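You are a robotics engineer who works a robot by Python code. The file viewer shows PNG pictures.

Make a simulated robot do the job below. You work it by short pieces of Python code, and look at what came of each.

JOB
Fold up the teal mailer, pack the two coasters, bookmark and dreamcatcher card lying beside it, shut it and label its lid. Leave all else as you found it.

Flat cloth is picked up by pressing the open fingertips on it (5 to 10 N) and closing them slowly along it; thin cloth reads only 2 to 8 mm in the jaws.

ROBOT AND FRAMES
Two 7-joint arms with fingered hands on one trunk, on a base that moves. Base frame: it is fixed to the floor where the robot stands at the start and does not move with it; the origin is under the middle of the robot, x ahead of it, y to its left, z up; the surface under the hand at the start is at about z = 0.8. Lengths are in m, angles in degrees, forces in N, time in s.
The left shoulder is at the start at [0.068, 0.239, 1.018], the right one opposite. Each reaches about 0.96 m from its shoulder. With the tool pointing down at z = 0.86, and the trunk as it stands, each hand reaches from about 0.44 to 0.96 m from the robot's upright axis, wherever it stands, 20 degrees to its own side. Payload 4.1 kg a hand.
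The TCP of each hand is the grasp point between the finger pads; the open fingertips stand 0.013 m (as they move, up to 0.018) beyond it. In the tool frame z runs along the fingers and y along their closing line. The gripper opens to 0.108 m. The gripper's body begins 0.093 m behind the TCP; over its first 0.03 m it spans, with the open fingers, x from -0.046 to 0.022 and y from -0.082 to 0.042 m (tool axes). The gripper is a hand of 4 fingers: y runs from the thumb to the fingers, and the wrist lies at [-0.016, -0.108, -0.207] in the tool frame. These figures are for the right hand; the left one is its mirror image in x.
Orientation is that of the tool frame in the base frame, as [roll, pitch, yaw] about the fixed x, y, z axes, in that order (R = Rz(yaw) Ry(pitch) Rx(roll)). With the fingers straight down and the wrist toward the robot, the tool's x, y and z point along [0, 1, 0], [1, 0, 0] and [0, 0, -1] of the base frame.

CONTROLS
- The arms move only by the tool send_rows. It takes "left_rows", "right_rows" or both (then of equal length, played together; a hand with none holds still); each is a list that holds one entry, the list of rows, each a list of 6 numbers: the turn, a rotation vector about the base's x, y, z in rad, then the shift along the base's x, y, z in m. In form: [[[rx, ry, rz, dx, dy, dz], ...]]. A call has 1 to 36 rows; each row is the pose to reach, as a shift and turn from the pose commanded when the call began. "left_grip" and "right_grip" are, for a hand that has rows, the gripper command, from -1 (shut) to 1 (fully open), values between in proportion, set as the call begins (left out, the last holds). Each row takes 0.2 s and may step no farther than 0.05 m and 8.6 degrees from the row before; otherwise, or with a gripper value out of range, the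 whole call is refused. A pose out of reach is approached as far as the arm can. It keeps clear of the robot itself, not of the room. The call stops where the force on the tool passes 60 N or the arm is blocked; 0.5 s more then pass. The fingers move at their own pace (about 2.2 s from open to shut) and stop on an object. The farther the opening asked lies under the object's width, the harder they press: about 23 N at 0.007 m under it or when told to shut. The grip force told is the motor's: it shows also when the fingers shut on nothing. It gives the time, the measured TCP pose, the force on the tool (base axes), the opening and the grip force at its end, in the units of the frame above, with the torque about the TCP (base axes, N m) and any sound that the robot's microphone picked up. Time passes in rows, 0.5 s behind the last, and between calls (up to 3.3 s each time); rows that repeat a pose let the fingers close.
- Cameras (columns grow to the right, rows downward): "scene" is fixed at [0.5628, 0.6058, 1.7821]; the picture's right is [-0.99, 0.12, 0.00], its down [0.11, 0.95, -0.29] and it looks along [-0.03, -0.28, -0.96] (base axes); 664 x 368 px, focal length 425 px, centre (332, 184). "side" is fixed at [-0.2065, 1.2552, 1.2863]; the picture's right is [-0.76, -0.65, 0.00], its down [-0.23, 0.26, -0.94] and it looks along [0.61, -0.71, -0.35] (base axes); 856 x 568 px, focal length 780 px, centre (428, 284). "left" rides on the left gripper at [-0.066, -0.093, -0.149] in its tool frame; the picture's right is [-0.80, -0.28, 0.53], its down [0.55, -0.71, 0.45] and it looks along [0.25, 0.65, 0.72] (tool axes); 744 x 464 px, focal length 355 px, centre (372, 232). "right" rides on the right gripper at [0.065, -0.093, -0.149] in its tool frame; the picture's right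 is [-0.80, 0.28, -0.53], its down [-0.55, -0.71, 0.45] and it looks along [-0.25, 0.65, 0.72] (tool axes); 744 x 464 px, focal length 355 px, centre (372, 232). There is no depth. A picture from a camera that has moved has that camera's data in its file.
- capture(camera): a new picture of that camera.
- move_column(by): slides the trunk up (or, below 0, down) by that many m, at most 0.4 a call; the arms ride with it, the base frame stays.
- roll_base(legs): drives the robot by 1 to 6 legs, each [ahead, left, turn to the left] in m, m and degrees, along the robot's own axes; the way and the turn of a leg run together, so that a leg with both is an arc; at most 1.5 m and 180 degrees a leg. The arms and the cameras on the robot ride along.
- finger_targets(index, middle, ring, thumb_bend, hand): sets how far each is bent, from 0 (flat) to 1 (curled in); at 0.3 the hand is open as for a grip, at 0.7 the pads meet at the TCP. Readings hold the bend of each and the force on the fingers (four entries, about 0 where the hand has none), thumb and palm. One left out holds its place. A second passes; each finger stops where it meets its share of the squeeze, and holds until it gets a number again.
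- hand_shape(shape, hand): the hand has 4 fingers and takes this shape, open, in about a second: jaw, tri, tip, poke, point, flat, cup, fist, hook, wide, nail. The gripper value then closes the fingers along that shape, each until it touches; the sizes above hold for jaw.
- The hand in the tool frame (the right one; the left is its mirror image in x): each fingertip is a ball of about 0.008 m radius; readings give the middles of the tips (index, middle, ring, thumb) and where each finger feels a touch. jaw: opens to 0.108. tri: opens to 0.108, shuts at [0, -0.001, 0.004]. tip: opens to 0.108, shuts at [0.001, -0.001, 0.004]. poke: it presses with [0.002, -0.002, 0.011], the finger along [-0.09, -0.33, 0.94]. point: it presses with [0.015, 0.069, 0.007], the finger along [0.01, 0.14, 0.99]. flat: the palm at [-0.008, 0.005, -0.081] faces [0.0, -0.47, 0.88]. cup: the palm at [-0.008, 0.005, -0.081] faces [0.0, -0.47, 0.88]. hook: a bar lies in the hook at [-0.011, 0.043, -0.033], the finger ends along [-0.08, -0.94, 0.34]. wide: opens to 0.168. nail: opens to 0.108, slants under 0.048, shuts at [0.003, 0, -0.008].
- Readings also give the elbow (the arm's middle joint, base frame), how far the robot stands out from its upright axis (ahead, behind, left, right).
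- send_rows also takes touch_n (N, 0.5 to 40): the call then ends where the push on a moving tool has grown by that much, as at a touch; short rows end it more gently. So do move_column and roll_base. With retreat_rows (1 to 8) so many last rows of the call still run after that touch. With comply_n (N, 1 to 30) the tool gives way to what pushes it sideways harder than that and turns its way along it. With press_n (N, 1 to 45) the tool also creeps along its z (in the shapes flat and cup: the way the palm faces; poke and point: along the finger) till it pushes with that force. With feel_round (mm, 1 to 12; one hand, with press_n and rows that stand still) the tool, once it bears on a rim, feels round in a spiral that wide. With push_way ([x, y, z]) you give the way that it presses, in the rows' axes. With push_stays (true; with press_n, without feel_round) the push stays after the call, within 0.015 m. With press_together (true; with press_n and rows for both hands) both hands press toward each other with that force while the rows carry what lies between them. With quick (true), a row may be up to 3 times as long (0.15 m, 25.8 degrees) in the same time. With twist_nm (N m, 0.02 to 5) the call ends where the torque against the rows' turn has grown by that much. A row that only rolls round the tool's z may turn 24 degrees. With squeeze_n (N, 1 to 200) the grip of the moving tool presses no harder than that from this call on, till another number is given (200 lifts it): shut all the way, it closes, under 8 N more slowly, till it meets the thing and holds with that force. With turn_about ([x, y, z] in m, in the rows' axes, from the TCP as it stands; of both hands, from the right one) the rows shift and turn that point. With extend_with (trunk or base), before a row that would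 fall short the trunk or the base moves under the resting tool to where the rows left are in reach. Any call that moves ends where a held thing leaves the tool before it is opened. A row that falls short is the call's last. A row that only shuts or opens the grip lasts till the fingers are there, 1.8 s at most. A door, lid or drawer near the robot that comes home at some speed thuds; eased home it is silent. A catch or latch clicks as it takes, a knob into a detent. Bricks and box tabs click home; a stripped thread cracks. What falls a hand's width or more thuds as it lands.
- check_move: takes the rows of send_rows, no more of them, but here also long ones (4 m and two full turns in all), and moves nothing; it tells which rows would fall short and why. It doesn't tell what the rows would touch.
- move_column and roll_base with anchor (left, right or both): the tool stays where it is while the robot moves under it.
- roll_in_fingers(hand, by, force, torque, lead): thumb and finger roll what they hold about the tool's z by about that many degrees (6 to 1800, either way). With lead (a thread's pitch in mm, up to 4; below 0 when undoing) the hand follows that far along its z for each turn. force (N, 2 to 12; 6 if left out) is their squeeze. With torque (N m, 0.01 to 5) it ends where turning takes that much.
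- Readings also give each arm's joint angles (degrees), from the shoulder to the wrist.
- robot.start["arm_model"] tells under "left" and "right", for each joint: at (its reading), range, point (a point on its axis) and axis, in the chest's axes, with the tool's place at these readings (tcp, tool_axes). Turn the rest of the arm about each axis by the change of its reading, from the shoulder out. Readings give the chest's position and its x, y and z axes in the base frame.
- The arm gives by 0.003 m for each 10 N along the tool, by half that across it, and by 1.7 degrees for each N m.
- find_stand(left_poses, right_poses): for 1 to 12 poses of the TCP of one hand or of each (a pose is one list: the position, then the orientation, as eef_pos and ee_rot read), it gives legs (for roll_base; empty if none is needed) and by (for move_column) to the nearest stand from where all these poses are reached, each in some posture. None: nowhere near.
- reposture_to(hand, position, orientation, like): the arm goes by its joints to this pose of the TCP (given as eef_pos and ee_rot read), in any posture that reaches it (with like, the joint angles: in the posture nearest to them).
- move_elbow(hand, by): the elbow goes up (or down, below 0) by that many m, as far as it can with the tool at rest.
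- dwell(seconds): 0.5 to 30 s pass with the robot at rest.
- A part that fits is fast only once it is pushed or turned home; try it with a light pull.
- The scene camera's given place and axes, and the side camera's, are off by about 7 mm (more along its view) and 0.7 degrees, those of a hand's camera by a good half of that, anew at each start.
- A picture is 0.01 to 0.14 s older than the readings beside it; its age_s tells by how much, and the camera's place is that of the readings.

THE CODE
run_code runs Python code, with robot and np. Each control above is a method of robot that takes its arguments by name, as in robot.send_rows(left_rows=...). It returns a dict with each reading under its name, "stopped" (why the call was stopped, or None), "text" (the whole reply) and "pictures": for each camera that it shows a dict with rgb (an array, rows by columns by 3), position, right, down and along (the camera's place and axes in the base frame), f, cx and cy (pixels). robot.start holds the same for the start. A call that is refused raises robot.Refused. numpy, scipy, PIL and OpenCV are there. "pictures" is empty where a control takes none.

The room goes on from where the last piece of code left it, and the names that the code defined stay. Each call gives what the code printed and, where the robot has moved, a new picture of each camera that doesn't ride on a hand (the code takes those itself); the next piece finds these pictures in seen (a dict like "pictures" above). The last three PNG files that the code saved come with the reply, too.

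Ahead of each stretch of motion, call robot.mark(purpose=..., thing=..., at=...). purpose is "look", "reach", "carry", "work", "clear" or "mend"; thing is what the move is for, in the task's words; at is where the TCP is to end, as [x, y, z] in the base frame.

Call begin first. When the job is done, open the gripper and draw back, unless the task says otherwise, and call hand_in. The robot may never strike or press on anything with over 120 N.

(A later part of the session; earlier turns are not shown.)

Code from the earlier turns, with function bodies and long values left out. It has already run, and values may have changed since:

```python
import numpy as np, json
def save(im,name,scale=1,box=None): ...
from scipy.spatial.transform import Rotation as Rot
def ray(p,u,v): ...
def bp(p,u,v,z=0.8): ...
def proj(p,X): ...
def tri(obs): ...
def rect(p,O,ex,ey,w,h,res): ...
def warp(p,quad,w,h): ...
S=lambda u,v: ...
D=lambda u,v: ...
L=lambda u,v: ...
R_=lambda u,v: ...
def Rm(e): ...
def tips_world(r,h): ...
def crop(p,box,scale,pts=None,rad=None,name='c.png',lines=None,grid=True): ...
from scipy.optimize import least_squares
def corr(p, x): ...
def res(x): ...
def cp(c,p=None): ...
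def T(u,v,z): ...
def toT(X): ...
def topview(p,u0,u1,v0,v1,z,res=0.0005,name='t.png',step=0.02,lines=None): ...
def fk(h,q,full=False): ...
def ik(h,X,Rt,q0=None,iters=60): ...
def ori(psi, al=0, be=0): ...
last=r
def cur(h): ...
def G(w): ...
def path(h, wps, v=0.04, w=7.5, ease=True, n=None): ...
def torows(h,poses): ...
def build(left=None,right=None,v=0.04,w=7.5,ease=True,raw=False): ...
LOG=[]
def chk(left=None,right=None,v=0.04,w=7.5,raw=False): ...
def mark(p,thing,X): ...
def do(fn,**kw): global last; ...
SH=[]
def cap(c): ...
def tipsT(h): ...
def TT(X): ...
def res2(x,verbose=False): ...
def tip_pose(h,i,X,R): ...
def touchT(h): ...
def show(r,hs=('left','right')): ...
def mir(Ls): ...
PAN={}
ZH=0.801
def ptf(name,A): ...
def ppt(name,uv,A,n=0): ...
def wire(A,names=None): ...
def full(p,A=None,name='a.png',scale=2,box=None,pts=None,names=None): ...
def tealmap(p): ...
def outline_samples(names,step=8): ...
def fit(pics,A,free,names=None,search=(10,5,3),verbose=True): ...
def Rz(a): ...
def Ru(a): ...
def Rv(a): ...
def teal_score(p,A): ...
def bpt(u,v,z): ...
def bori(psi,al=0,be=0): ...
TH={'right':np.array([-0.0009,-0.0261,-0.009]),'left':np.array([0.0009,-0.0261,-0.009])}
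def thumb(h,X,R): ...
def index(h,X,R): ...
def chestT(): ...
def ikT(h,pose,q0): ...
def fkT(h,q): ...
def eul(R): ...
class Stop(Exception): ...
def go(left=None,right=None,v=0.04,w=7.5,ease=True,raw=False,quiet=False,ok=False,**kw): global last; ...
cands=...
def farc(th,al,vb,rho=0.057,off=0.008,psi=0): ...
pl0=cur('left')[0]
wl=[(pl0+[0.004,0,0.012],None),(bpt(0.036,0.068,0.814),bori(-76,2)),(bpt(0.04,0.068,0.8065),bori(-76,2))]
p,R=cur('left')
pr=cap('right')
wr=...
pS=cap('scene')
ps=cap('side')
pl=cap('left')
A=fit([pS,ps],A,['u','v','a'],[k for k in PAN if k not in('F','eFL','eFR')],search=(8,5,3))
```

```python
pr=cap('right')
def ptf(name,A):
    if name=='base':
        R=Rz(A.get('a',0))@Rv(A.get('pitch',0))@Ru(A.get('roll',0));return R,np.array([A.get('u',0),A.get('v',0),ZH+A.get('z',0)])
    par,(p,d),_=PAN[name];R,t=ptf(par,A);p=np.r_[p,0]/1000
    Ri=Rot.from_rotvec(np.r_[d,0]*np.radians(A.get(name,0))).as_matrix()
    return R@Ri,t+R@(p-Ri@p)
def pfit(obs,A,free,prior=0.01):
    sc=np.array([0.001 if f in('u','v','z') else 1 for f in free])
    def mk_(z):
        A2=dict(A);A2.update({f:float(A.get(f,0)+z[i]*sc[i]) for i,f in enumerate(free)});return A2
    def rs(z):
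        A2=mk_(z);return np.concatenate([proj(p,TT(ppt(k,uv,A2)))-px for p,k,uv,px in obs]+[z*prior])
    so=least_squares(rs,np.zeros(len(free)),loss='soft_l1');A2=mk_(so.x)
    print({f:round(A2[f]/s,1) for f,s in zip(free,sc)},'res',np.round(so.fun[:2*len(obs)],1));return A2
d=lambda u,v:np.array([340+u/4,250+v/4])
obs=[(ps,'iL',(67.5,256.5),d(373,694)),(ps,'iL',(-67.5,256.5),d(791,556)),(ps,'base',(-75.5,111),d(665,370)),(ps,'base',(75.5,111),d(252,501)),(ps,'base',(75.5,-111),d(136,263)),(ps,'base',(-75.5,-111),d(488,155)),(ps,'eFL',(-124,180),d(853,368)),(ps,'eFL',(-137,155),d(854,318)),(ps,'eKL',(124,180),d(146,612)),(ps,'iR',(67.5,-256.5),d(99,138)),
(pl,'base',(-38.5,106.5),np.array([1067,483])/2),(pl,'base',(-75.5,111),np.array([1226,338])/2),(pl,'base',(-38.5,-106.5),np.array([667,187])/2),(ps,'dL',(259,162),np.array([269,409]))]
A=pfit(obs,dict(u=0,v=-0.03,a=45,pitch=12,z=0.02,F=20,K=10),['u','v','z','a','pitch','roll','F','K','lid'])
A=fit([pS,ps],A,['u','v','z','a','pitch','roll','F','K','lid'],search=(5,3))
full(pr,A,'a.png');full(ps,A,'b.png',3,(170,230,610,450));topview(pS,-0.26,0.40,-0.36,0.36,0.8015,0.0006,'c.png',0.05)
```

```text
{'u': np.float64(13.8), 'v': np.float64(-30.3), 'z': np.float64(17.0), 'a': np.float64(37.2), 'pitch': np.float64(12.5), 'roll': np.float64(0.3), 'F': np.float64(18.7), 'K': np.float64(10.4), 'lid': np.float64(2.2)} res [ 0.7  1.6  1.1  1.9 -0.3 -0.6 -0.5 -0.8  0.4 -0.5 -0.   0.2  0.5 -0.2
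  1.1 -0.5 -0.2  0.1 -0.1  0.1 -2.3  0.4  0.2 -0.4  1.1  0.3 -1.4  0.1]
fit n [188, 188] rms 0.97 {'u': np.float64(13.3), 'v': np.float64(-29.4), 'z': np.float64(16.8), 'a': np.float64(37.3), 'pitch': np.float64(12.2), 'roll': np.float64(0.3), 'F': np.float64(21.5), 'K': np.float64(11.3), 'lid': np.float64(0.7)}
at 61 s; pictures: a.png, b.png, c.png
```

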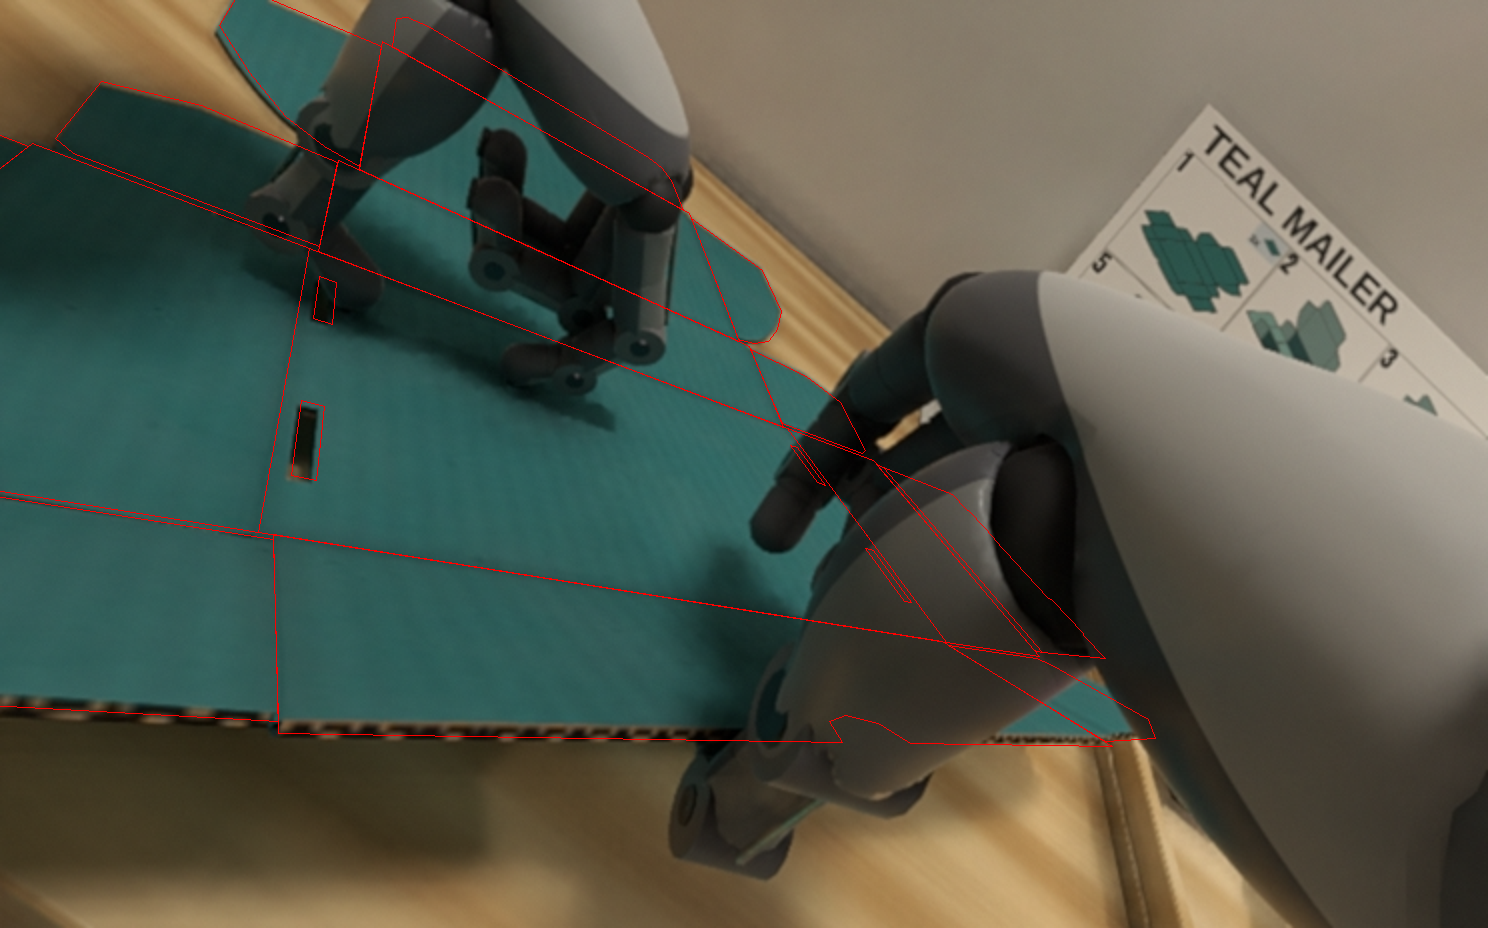

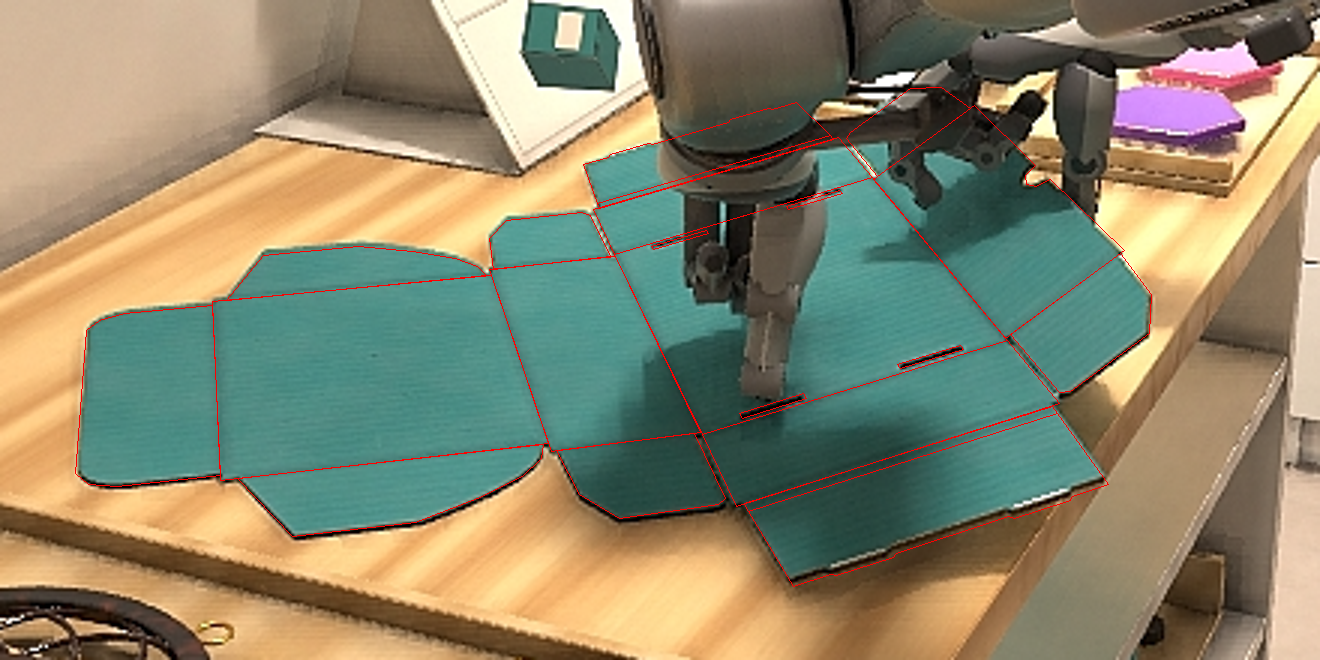

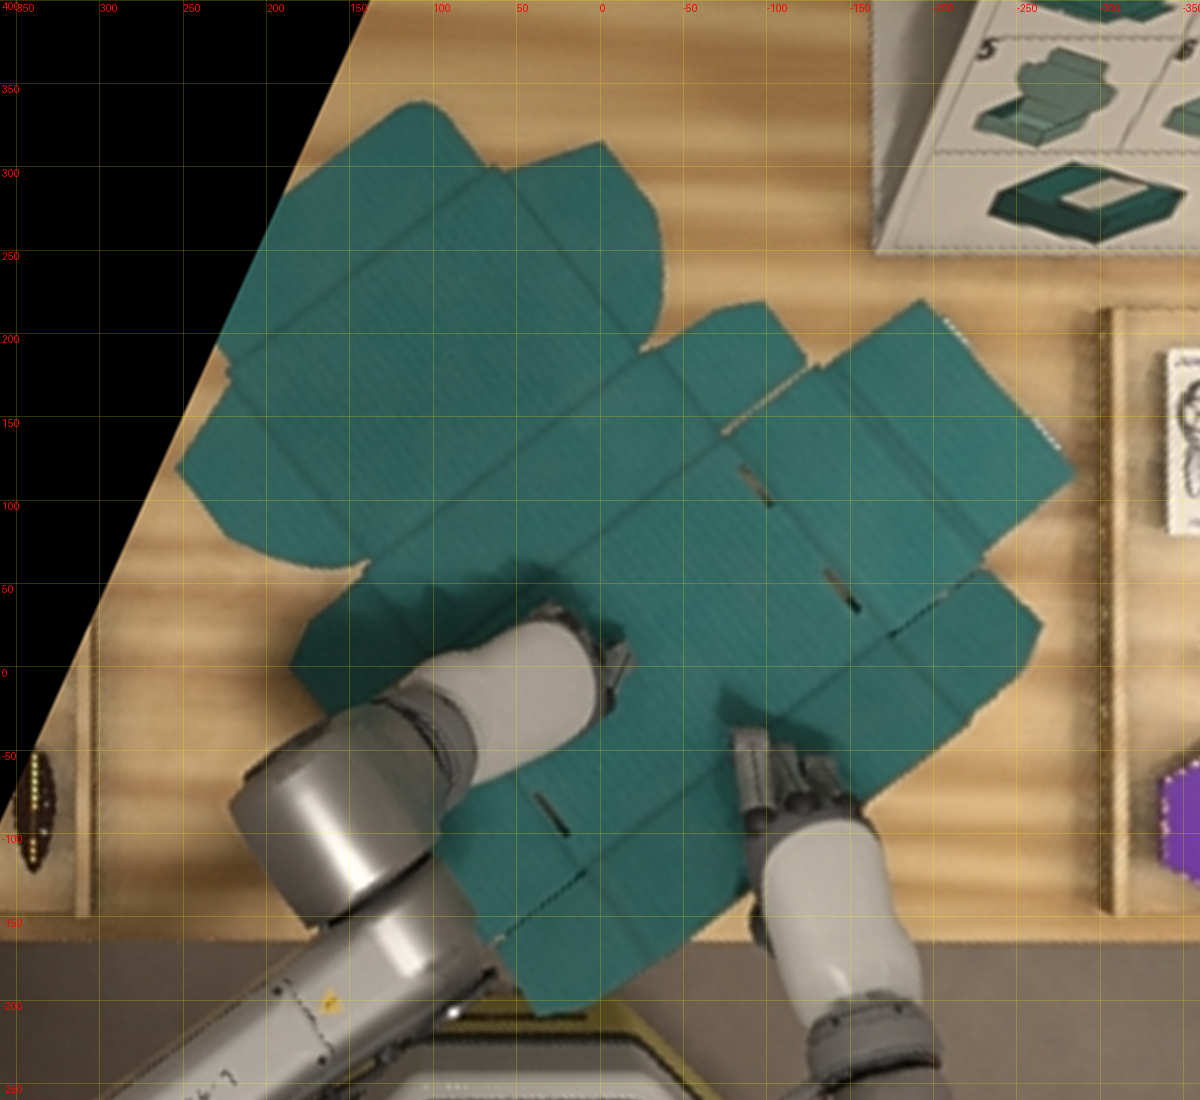

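```python
def toB(X): return Rz(-A['a'])@(np.asarray(X)-[A['u'],A['v'],0])
print(last['right_fingertips'],toB(tipsT('right')[3]),ppt('F',(-142.5,20),A),toB(ppt('F',(-142.5,20),A)))
pr0,Rr0=cur('right');tb=pr0+Rr0@TH['right'];print(toB(tb))
b=toB(tb)
wl=[(cur('left')[0]+[0,0,0.018],None),(bpt(0.02,0.035,0.84),Ru(0)@bori(-100,0))]
wr=[thumb('right',bpt(b[0]-0.001,b[1],0.85),bori(-22,17)),thumb('right',bpt(b[0]-0.004,b[1],0.814),bori(-5,20))]
chk(left=wl,right=wr,v=0.012,w=5)
```

```text
[[0.0007, 0.025, -0.0066], [-0.0099, -0.0042, -0.0508], [-0.0271, -0.009, -0.0605], [-0.0004, -0.0279, -0.0091]] [-0.11456582  0.02218832  0.85424692] [-0.10152655 -0.09209779  0.87160841] [-0.1292783   0.01984659  0.87160841]
[-0.11322779  0.0209513   0.85467057]
rows [7, 7]
every row is in reach
left fingertips at the last pose, as now bent (base frame): [[0.482, 0.444, 0.84], [0.469, 0.472, 0.883], [0.479, 0.487, 0.892], [0.445, 0.486, 0.84]]
right fingertips at the last pose, as now bent (base frame): [[0.43, 0.386, 0.829], [0.411, 0.347, 0.861], [0.419, 0.33, 0.868], [0.399, 0.346, 0.813]]
at 61 s; pictures: scene, side
```

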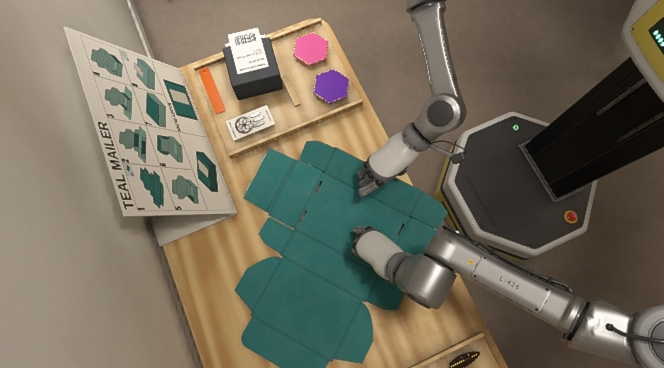

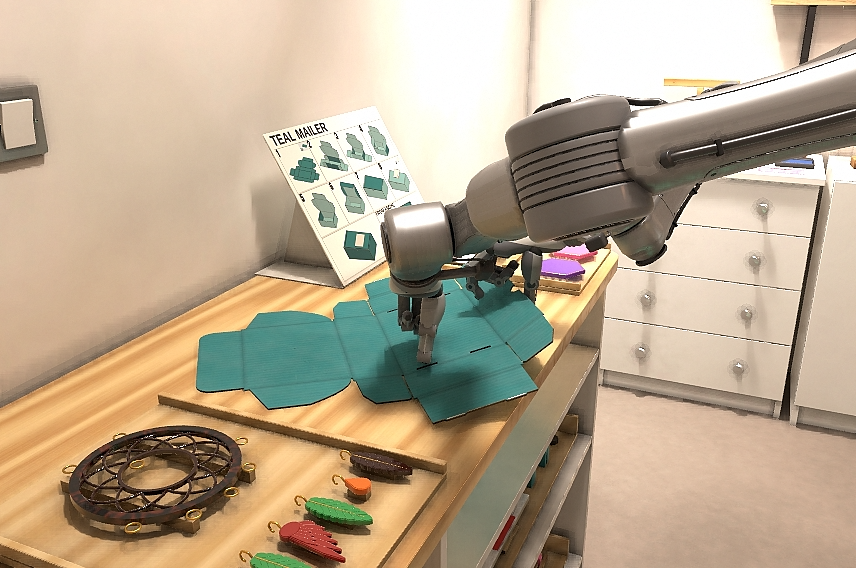

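```python
def hold_ori(psi,lean,al=2): return Rz(A['a'])@Rv(lean)@ori(psi,al)
wl=[(cur('left')[0]+[0,0,0.02],None),(bpt(0.022,0.03,0.842),hold_ori(-90,10))]
wr=[thumb('right',bpt(b[0]-0.002,b[1],0.85),bori(-22,17)),thumb('right',bpt(b[0]-0.012,b[1],0.814),bori(-5,20))]
mark('mend','teal mailer',wr[-1][0])
go(left=wl,right=wr,v=0.012,w=5)
pS=cap('scene');ps=cap('side');pr=cap('right')
A.update(pitch=1.5,z=0.006,F=8,K=0,lid=0)
A=fit([pS,ps],A,['u','v','z','a','pitch','F','K'],search=(12,8,5,3))
full(pr,A,'a.png');full(ps,A,'b.png',3,(170,230,610,450));print(toB(tipsT('right')[3]))
```

```text
t 63.0 stopped: None
  left T [  7.6   7.3 834.7] rot [178.3, 10.5, 54.1] F [0.  0.4 0.8] w 0.0358 ff [0.0, 0.0, 0.0, 0.0, 0.1, 0.1] q [69.3, 31.6, -83.4, 73.6, 90.0, -31.7, 0.9]
  right T [-76.8 -71.4 814.2] rot [160.4, 0.0, 139.1] F [ 0.2 -0.6 -1.2] w 0.0354 ff [0.0, 0.0, 0.1, 0.1, 0.5, 0.0] q [49.4, 46.2, -87.5, 98.6, -13.0, -33.5, 90.5]
     touch T [None, None, None, [-98.3, -86.4, 822.1]]
fit n [174, 195] rms 0.67 {'u': np.float64(21.7), 'v': np.float64(-20.2), 'z': np.float64(5.6), 'a': np.float64(37.9), 'pitch': np.float64(3.6), 'F': np.float64(7.8), 'K': np.float64(3.4)}
[-0.13637535  0.02198419  0.81320313]
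at 63 s; pictures: scene, side, a.png, b.png
```

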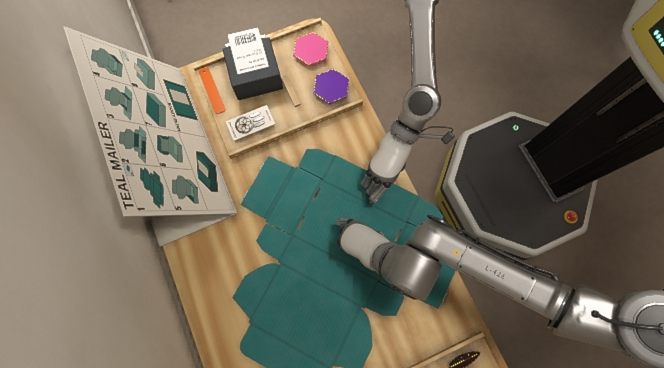

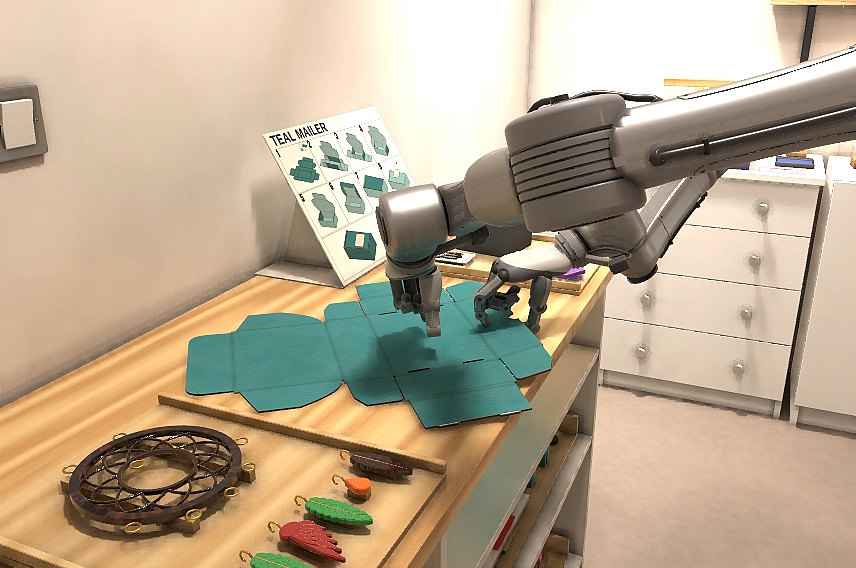

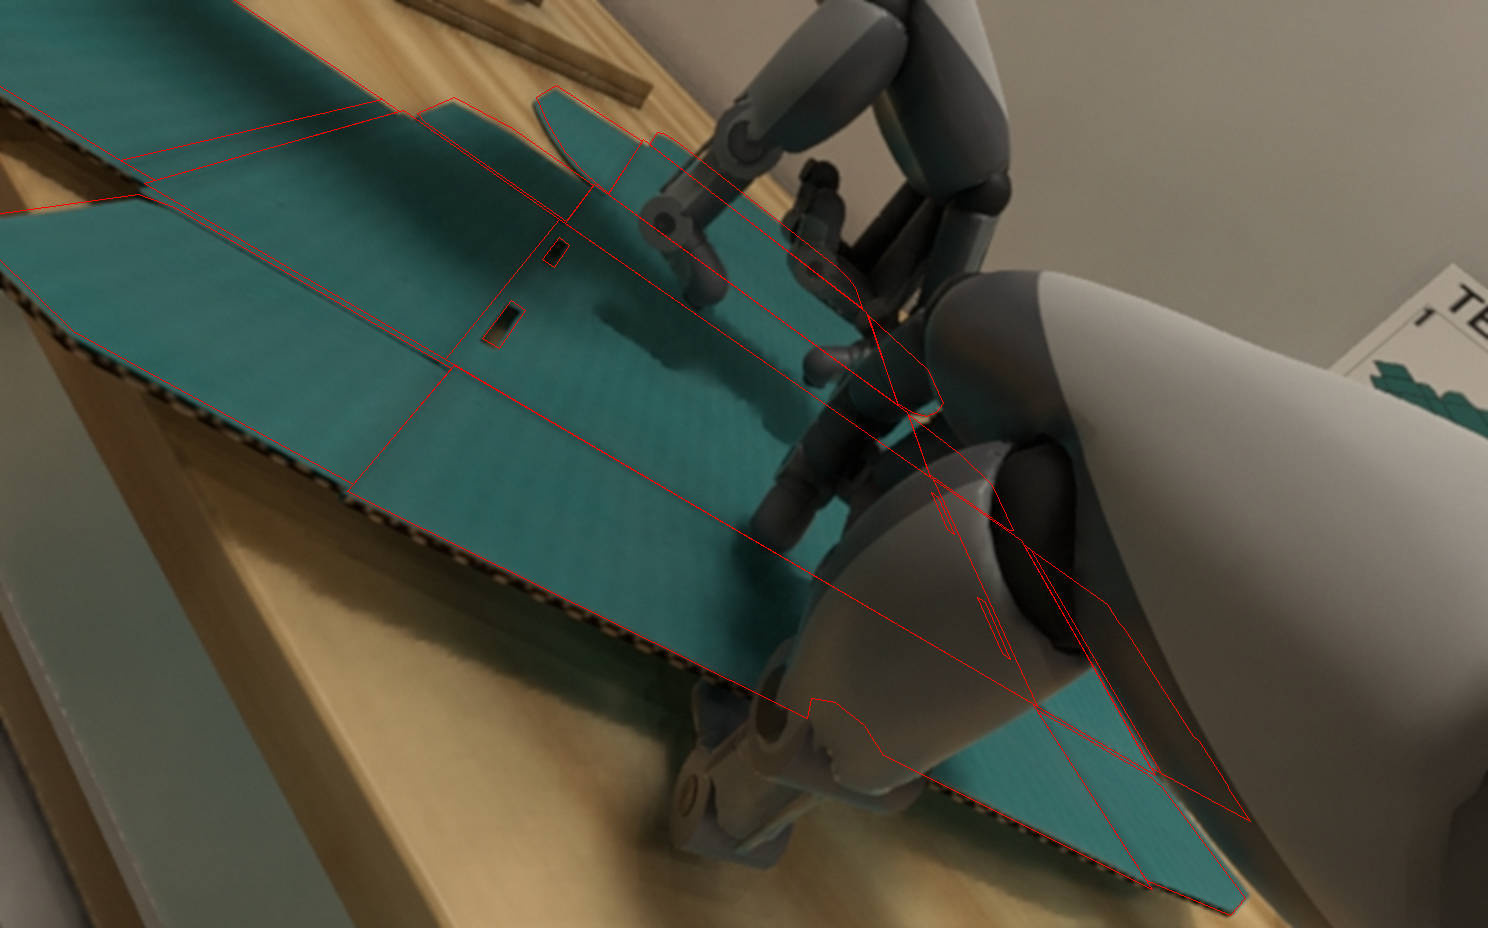

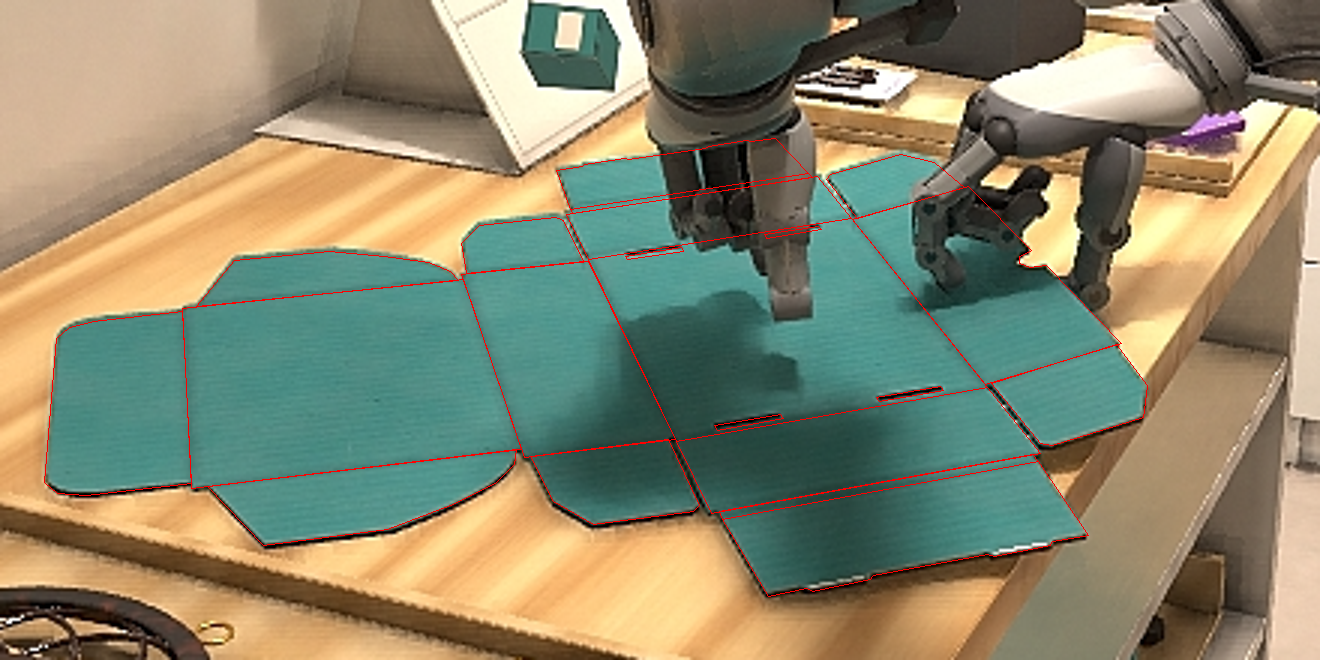

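```python
mark('work','teal mailer base, held down',bpt(0.018,0.026,0.803))
go(left=[(bpt(0.018,0.026,0.8065),hold_ori(-90,10))],right=[thumb('right',bpt(-0.130,0.023,0.8135),bori(-5,20))],v=0.012)
p,R=cur('left');go(left=[(p,R)]*6,raw=True,press_n=28,push_way=[0,0,-1],push_stays=True)
pS=cap('scene');ps=cap('side')
A.update(pitch=0,z=0,roll=0,F=20,K=0)
A=fit([pS,ps],A,['u','v','a','F'],search=(8,5,3));print(toB(tipsT('right')[3]),last['left_fingertips'])
b=toB(tipsT('right')[3]);th0=np.degrees(np.arctan2(b[2]-0.801,-0.074-b[0]))+8;print(th0,np.hypot(b[2]-0.801,-0.074-b[0]))
wr=[farc(t,20+(t-20)*0.1,0.023,0.0555,0.0075,-5) for t in (30,40,50,60)]
mark('work','teal mailer front wall',wr[-1][0])
go(right=wr,v=0.01)
pS=cap('scene');ps=cap('side');pr=cap('right')
A['F']=57;A=fit([pS,ps],A,['u','v','a','F'],search=(8,5,3))
full(pr,A,'a.png');full(ps,A,'b.png',3,(170,230,610,450));print(toB(tipsT('right')[3]))
```

```text
t 64.5 stopped: None
  left T [ 20.6  11.7 807.4] rot [178.0, 9.6, 54.9] F [-1.2  0.8  2.1] w 0.0359 ff [0.0, 0.0, 0.1, 0.0, 2.8, 0.1] q [67.1, 28.4, -81.9, 66.7, 91.7, -31.3, -4.8]
     touch T [None, None, None, [12.2, 32.9, 805.3]]
  right T [-70.2 -65.6 815.5] rot [159.7, -0.1, 139.7] F [ 0.1 -0.4 -0.6] w 0.0353 ff [0.1, 0.0, 0.0, 0.1, 1.2, 0.0] q [49.0, 45.3, -86.7, 97.2, -13.8, -32.4, 90.4]
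     touch T [None, None, None, [-91.8, -81.3, 821.5]]
t 66.2 stopped: None
  left T [ 20.9  10.7 801.9] rot [178.2, 9.3, 55.2] F [-9.   4.  28.9] w 0.0372 ff [3.9, 0.0, 0.2, 0.1, 25.5, 0.0] q [66.6, 27.0, -81.3, 64.3, 92.1, -31.7, -6.3]
     touch T [[37.4, -3.7, 802.3], None, None, [13.2, 31.1, 802.6]]
  right T [-72.6 -66.1 814.6] rot [159.4, 0.0, 139.8] F [ 1.1 -1.1 -3.5] w 0.0348 ff [0.1, 0.1, 0.0, 0.0, 3.5, 0.0] q [48.9, 45.0, -86.6, 96.5, -14.0, -31.9, 90.5]
     touch T [None, None, None, [-93.0, -80.8, 819.8]]
  >> left_still pressing with: 28
fit n [195, 203] rms 0.74 {'u': np.float64(27.4), 'v': np.float64(-17.1), 'a': np.float64(37.8), 'F': np.float64(18.2)}
[-0.13606973  0.02309192  0.81418136] [[0.0, 0.0253, -0.0084], [0.0089, -0.0043, -0.0507], [0.0276, -0.0086, -0.0604], [0.0011, -0.0275, -0.0101]]
19.98943297560229 0.06345391695120071
t 67.9 stopped: None
  left T [ 22.2  11.6 803.3] rot [178.3, 9.3, 55.2] F [-5.   4.  26.8] w 0.0347 ff [2.1, 0.0, 0.1, 0.0, 25.2, 0.1] q [66.7, 27.1, -81.3, 64.2, 92.2, -31.9, -6.4]
     touch T [[40.5, -2.6, 802.7], None, None, [14.6, 31.6, 802.0]]
  right T [-49.2 -50.  847.9] rot [156.6, -0.2, 139.6] F [-2.4 -2.5 -1.8] w 0.0338 ff [0.0, 0.1, 0.1, 0.0, 4.8, 0.0] q [50.9, 44.0, -84.5, 96.2, -12.8, -32.1, 89.9]
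     touch T [None, None, None, [-67.3, -61.3, 848.7]]
  >> left_still pressing with: 28
fit n [191, 199] rms 0.74 {'u': np.float64(29.2), 'v': np.float64(-17.2), 'a': np.float64(38.1), 'F': np.float64(60.6)}
[-0.10830952  0.02453781  0.8463605 ]
at 68 s; pictures: scene, side, a.png, b.png
```

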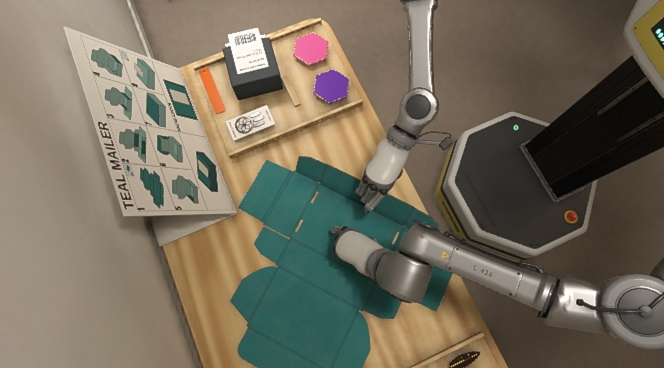

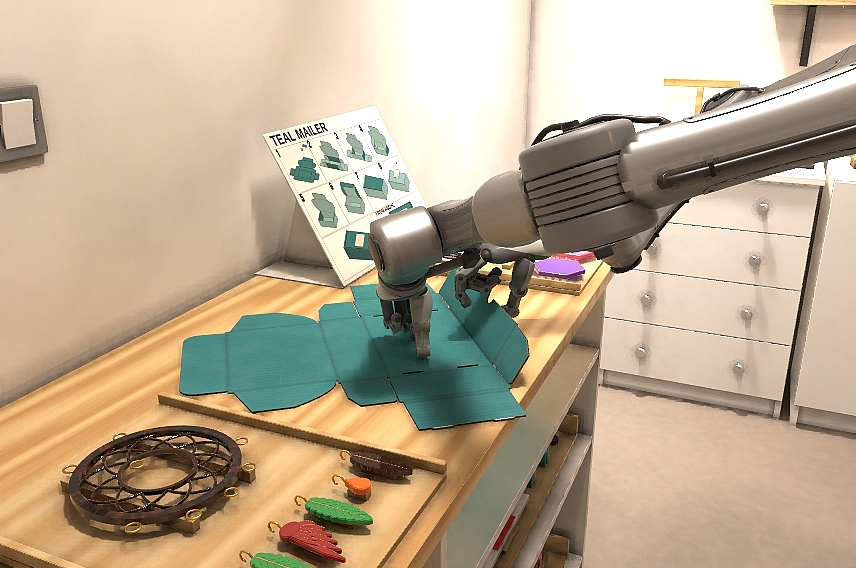

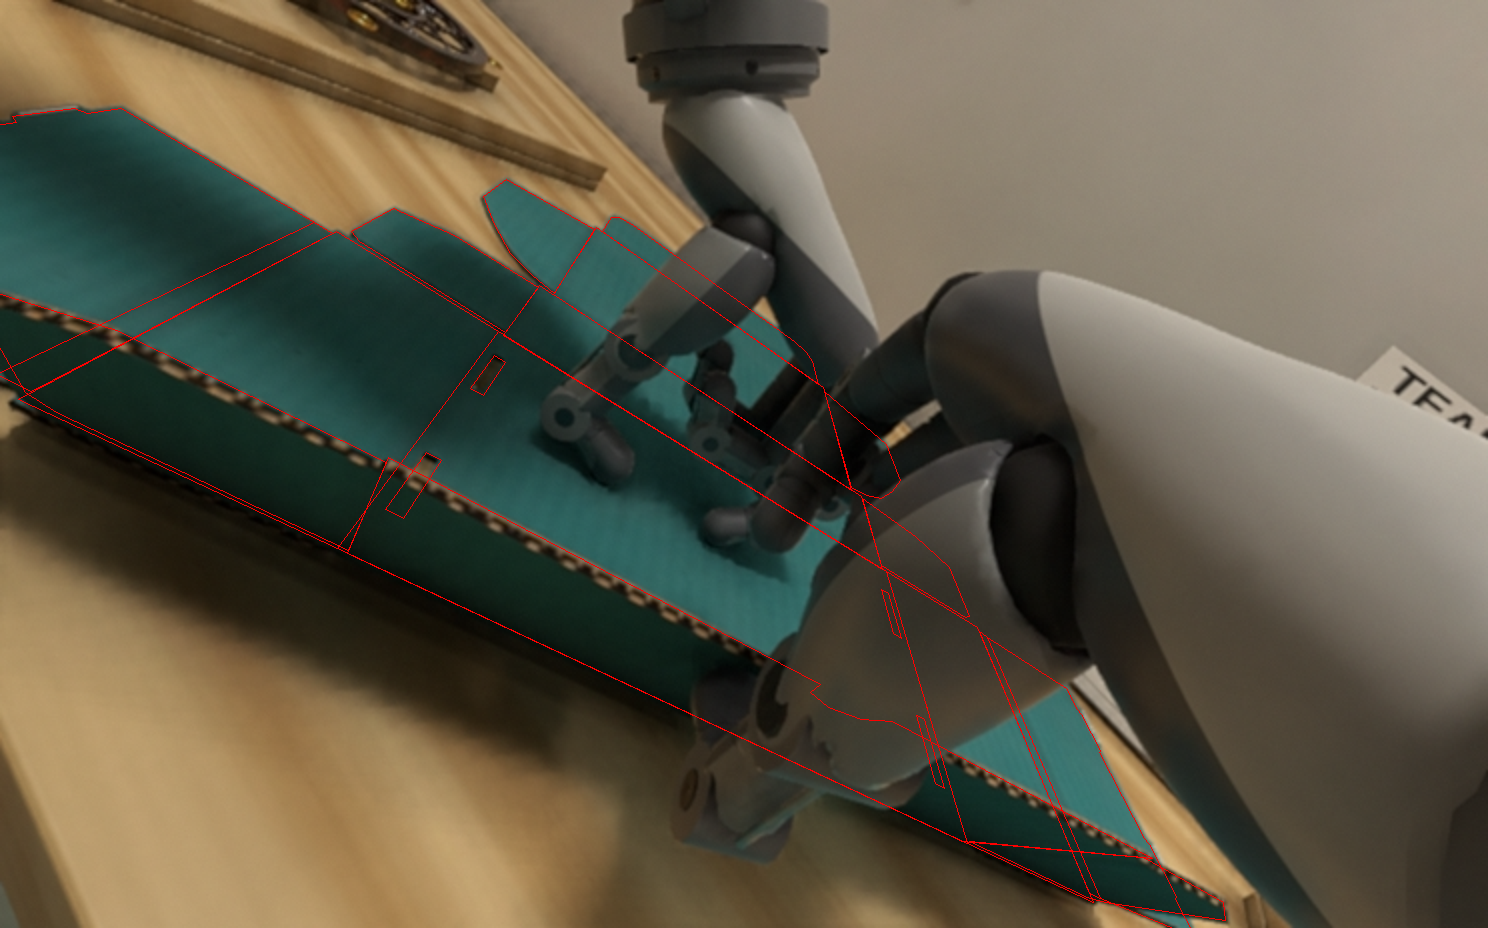

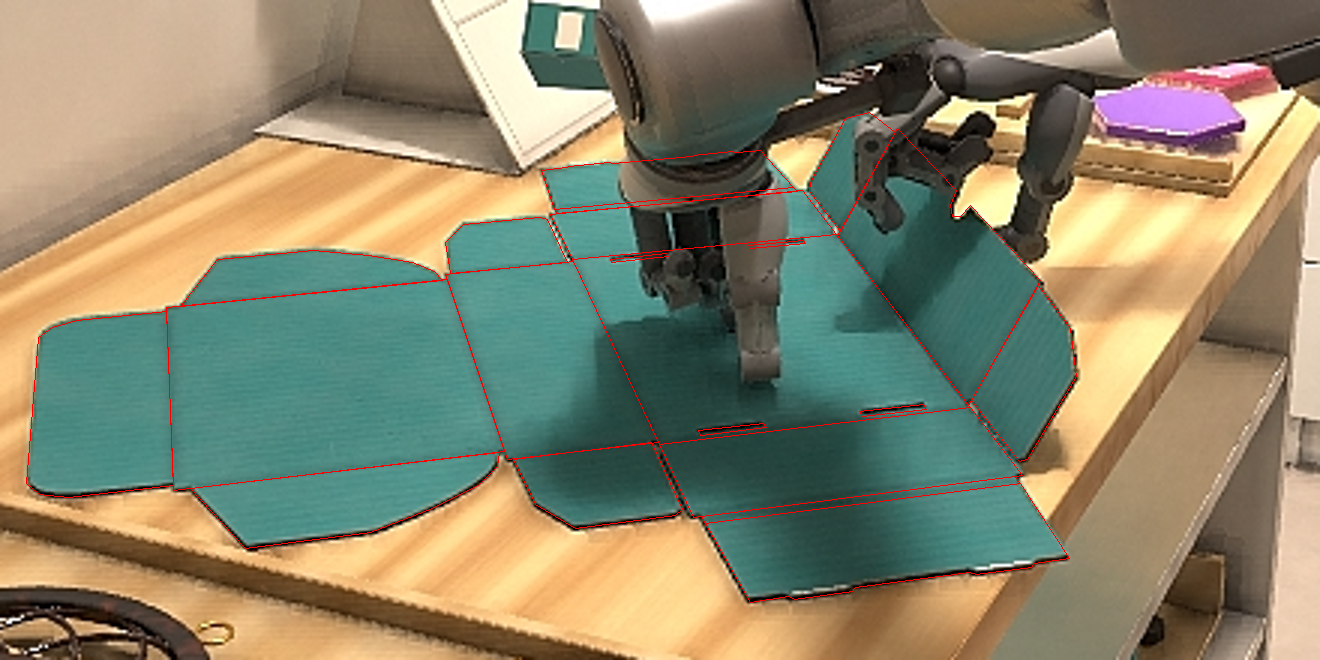

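```python
wr=[farc(t,24+(t-60)*0.12,0.024,0.0555,o,-5) for t,o in ((72,0.008),(85,0.009),(98,0.0095),(110,0.01))]
mark('work','teal mailer front wall',wr[-1][0])
go(right=wr,v=0.01)
pS=cap('scene');ps=cap('side');pr=cap('right')
A['F']=108;A=fit([pS,ps],A,['u','v','a','F'],search=(8,5,3))
full(ps,A,'a.png',3,(170,230,610,450));print(toB(tipsT('right')[3]))
wr=[farc(t,28,0.024,0.0555,0.01,-5) for t in (97,84)]
go(right=wr,v=0.01)
pS=cap('scene');ps=cap('side');pr=cap('right')
A['F']=92;A=fit([pS,ps],A,['u','v','a','F'],search=(8,5,3))
full(pr,A,'c.png');full(ps,A,'b.png',3,(170,230,610,450));print(toB(tipsT('right')[3]))
```

```text
t 69.6 stopped: None
  left T [ 22.5  11.2 802.9] rot [178.2, 9.3, 55.2] F [-3.7  2.8 26.4] w 0.0358 ff [3.3, 0.0, 0.0, 0.0, 23.5, 0.0] q [66.7, 27.1, -81.2, 64.2, 92.1, -31.8, -6.4]
     touch T [[39.0, -3.7, 802.5], None, None, [14.8, 30.9, 803.8]]
  right T [-16.8 -21.3 862.6] rot [150.3, 0.1, 140.0] F [-2.4 -2.6 -0.7] w 0.035 ff [0.0, 0.1, 0.0, 0.0, 4.0, 0.0] q [48.7, 38.9, -78.7, 88.9, -20.8, -28.0, 92.2]
     touch T [None, None, None, [-35.5, -29.2, 851.2]]
  >> left_still pressing with: 28
fit n [195, 208] rms 1.39 {'u': np.float64(29.3), 'v': np.float64(-17.0), 'a': np.float64(38.2), 'F': np.float64(109.4)}
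[-0.06623632  0.02633086  0.85725281]
t 70.9 stopped: None
  left T [ 22.5  11.2 802.9] rot [178.0, 9.3, 55.2] F [-3.8  1.8 26.6] w 0.0357 ff [5.2, 0.0, 0.1, 0.1, 21.1, 0.1] q [66.6, 27.1, -81.2, 64.3, 92.1, -31.7, -6.4]
     touch T [[39.6, -2.9, 803.7], None, None, [13.8, 30.6, 802.9]]
  right T [-31.6 -37.7 858.5] rot [151.4, 0.2, 140.2] F [-2.2 -0.4 -0.1] w 0.0343 ff [0.0, 0.0, 0.0, 0.1, 1.9, 0.0] q [47.8, 41.7, -79.2, 92.3, -20.2, -28.8, 91.5]
     touch T [None, None, None, [-44.9, -51.5, 850.0]]
  >> left_still pressing with: 28
fit n [185, 202] rms 0.82 {'u': np.float64(29.2), 'v': np.float64(-17.2), 'a': np.float64(38.1), 'F': np.float64(86.9)}
[-0.08785483  0.02248468  0.8536808 ]
at 71 s; pictures: scene, side, a.png, c.png, b.png
```

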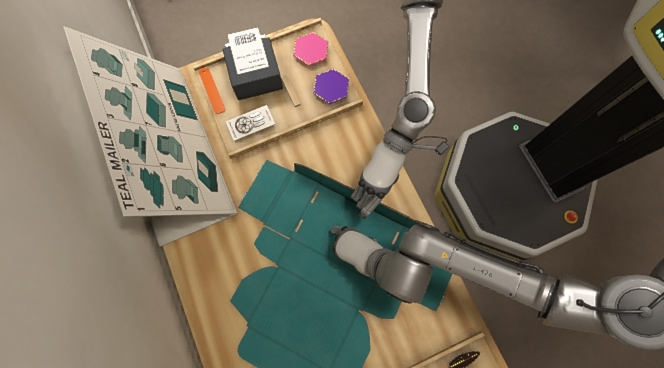

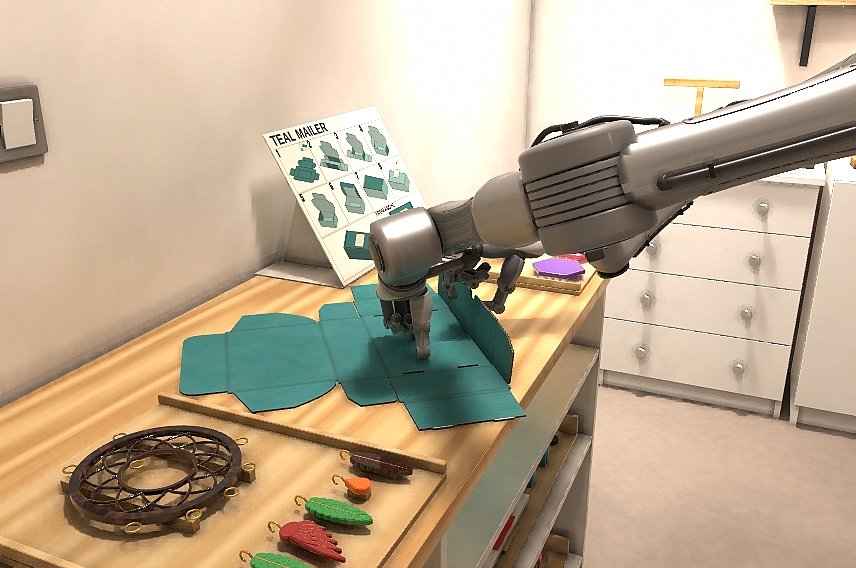

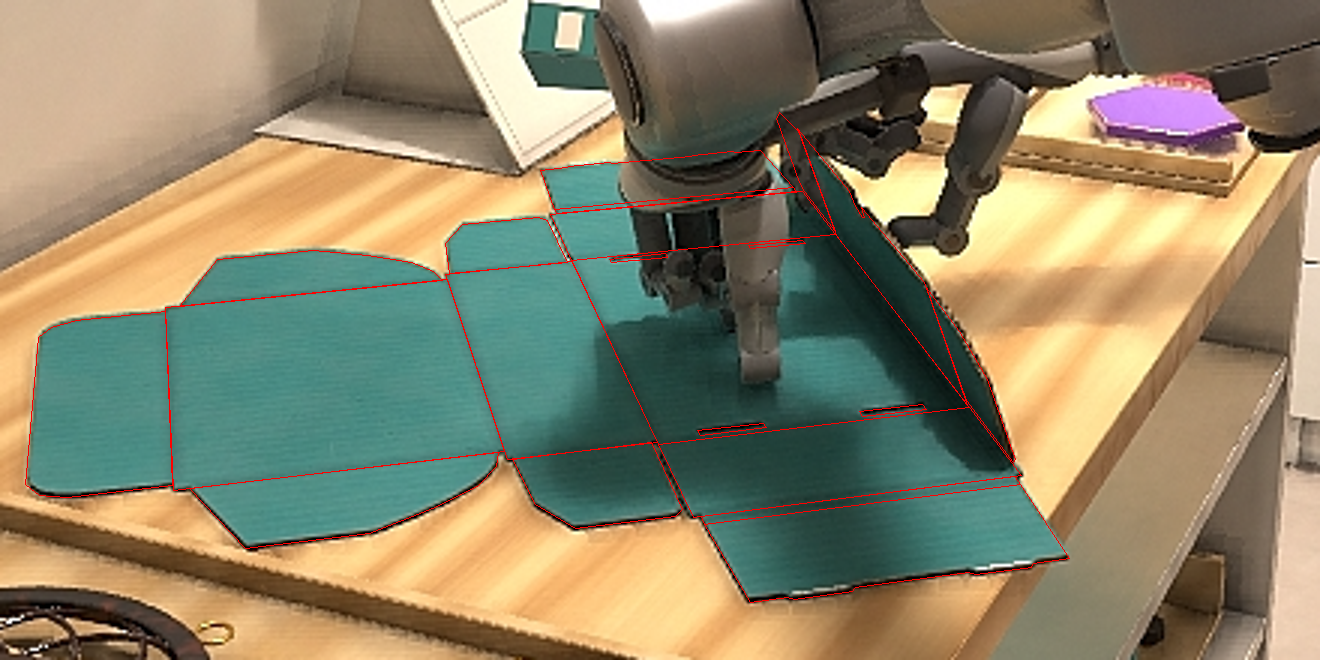

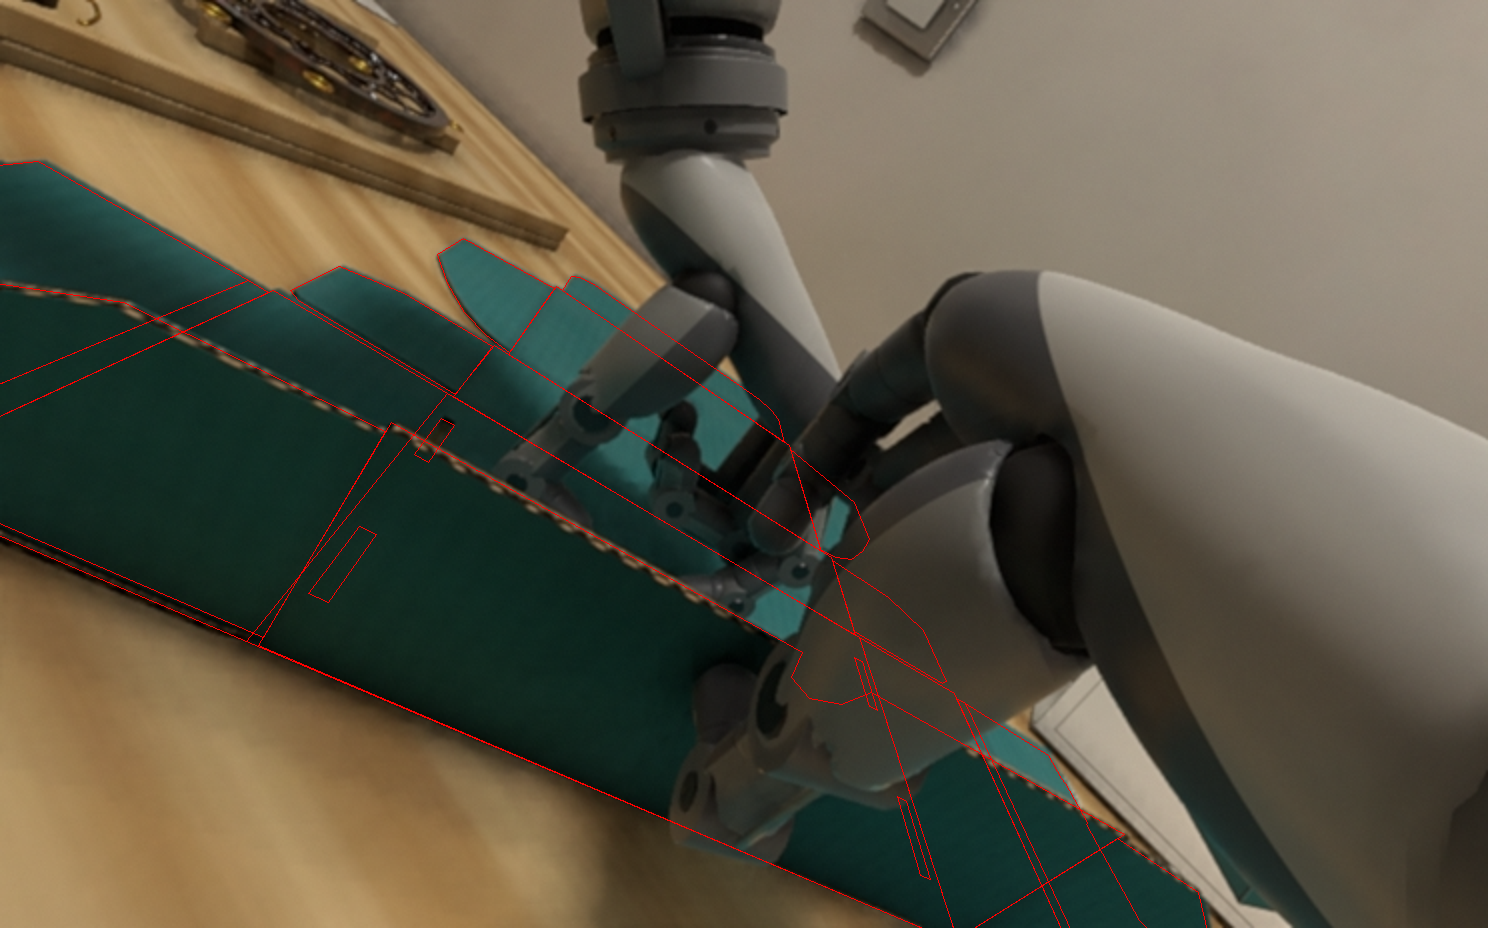

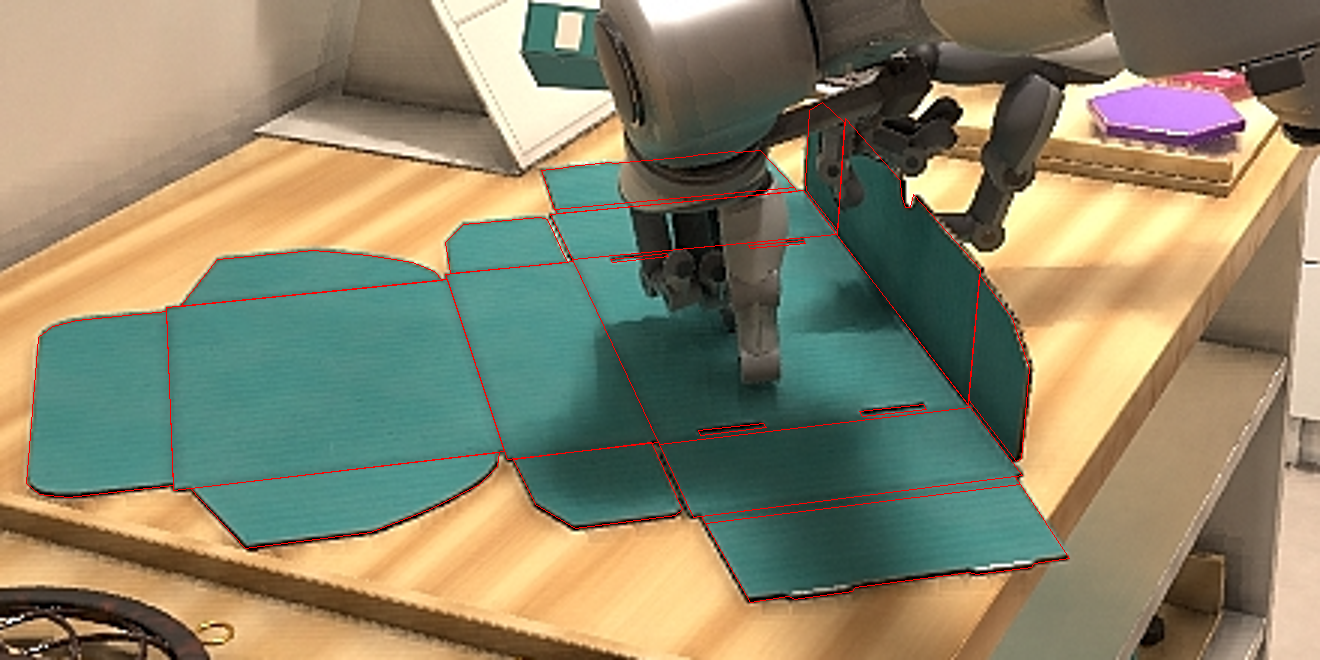

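```python
c_,p_,l_=SH[3];p_=cp('side',p_);print(c_,l_['time'])
Pt=np.array(l_['right_eef_pos']);Rt=Rm(l_['right_ee_rot'])
def onx(p,Pt,Rt,u,v,x):
    o=Rt.T@(p['position']-Pt);dd=Rt.T@ray(p,u,v);return o+dd*(x-o[0])/dd[0]
for n,(u,v,x) in dict(iPIP=(145,710,.013),iDIP=(183,865,.011),iMCP=(305,500,.012),mDIP=(443,808,-.001),mPIP=(262,762,-.001),tDIP=(718,1015,.007),tIP=(720,822,.005),tB=(715,490,0.0),back1=(325,400,-.01),back2=(600,285,-.02),back3=(830,228,-.02),ring1=(850,190,-.016),ring2=(1030,445,-.016),palm1=(420,565,.0),palm2=(950,480,-.0),cam=(1190,385,.065),inail=(272,975,0),tnail=(555,1062,0)).items():
    print(n,(onx(p_,Pt,Rt,480+u/9,200+v/9,x)*1000).round(0))
```

```text
side 16.4
iPIP [ 13.  51. -41.]
iDIP [ 11.  40. -16.]
iMCP [ 12.  33. -83.]
mDIP [ -1.   3. -34.]
mPIP [ -1.  34. -32.]
tDIP [  7. -50. -18.]
tIP [  5. -42. -49.]
tB [   0.  -28. -100.]
back1 [-10.  39. -92.]
back2 [ -20.    1. -121.]
back3 [ -20.  -32. -140.]
ring1 [ -16.  -35. -148.]
ring2 [ -16.  -71. -116.]
palm1 [  0.  15. -74.]
palm2 [   0.  -63. -113.]
cam [  65. -102. -159.]
inail [ 0. 24.  3.]
tnail [  0. -25.   2.]
at 71 s; pictures: none, as the robot has not moved
```

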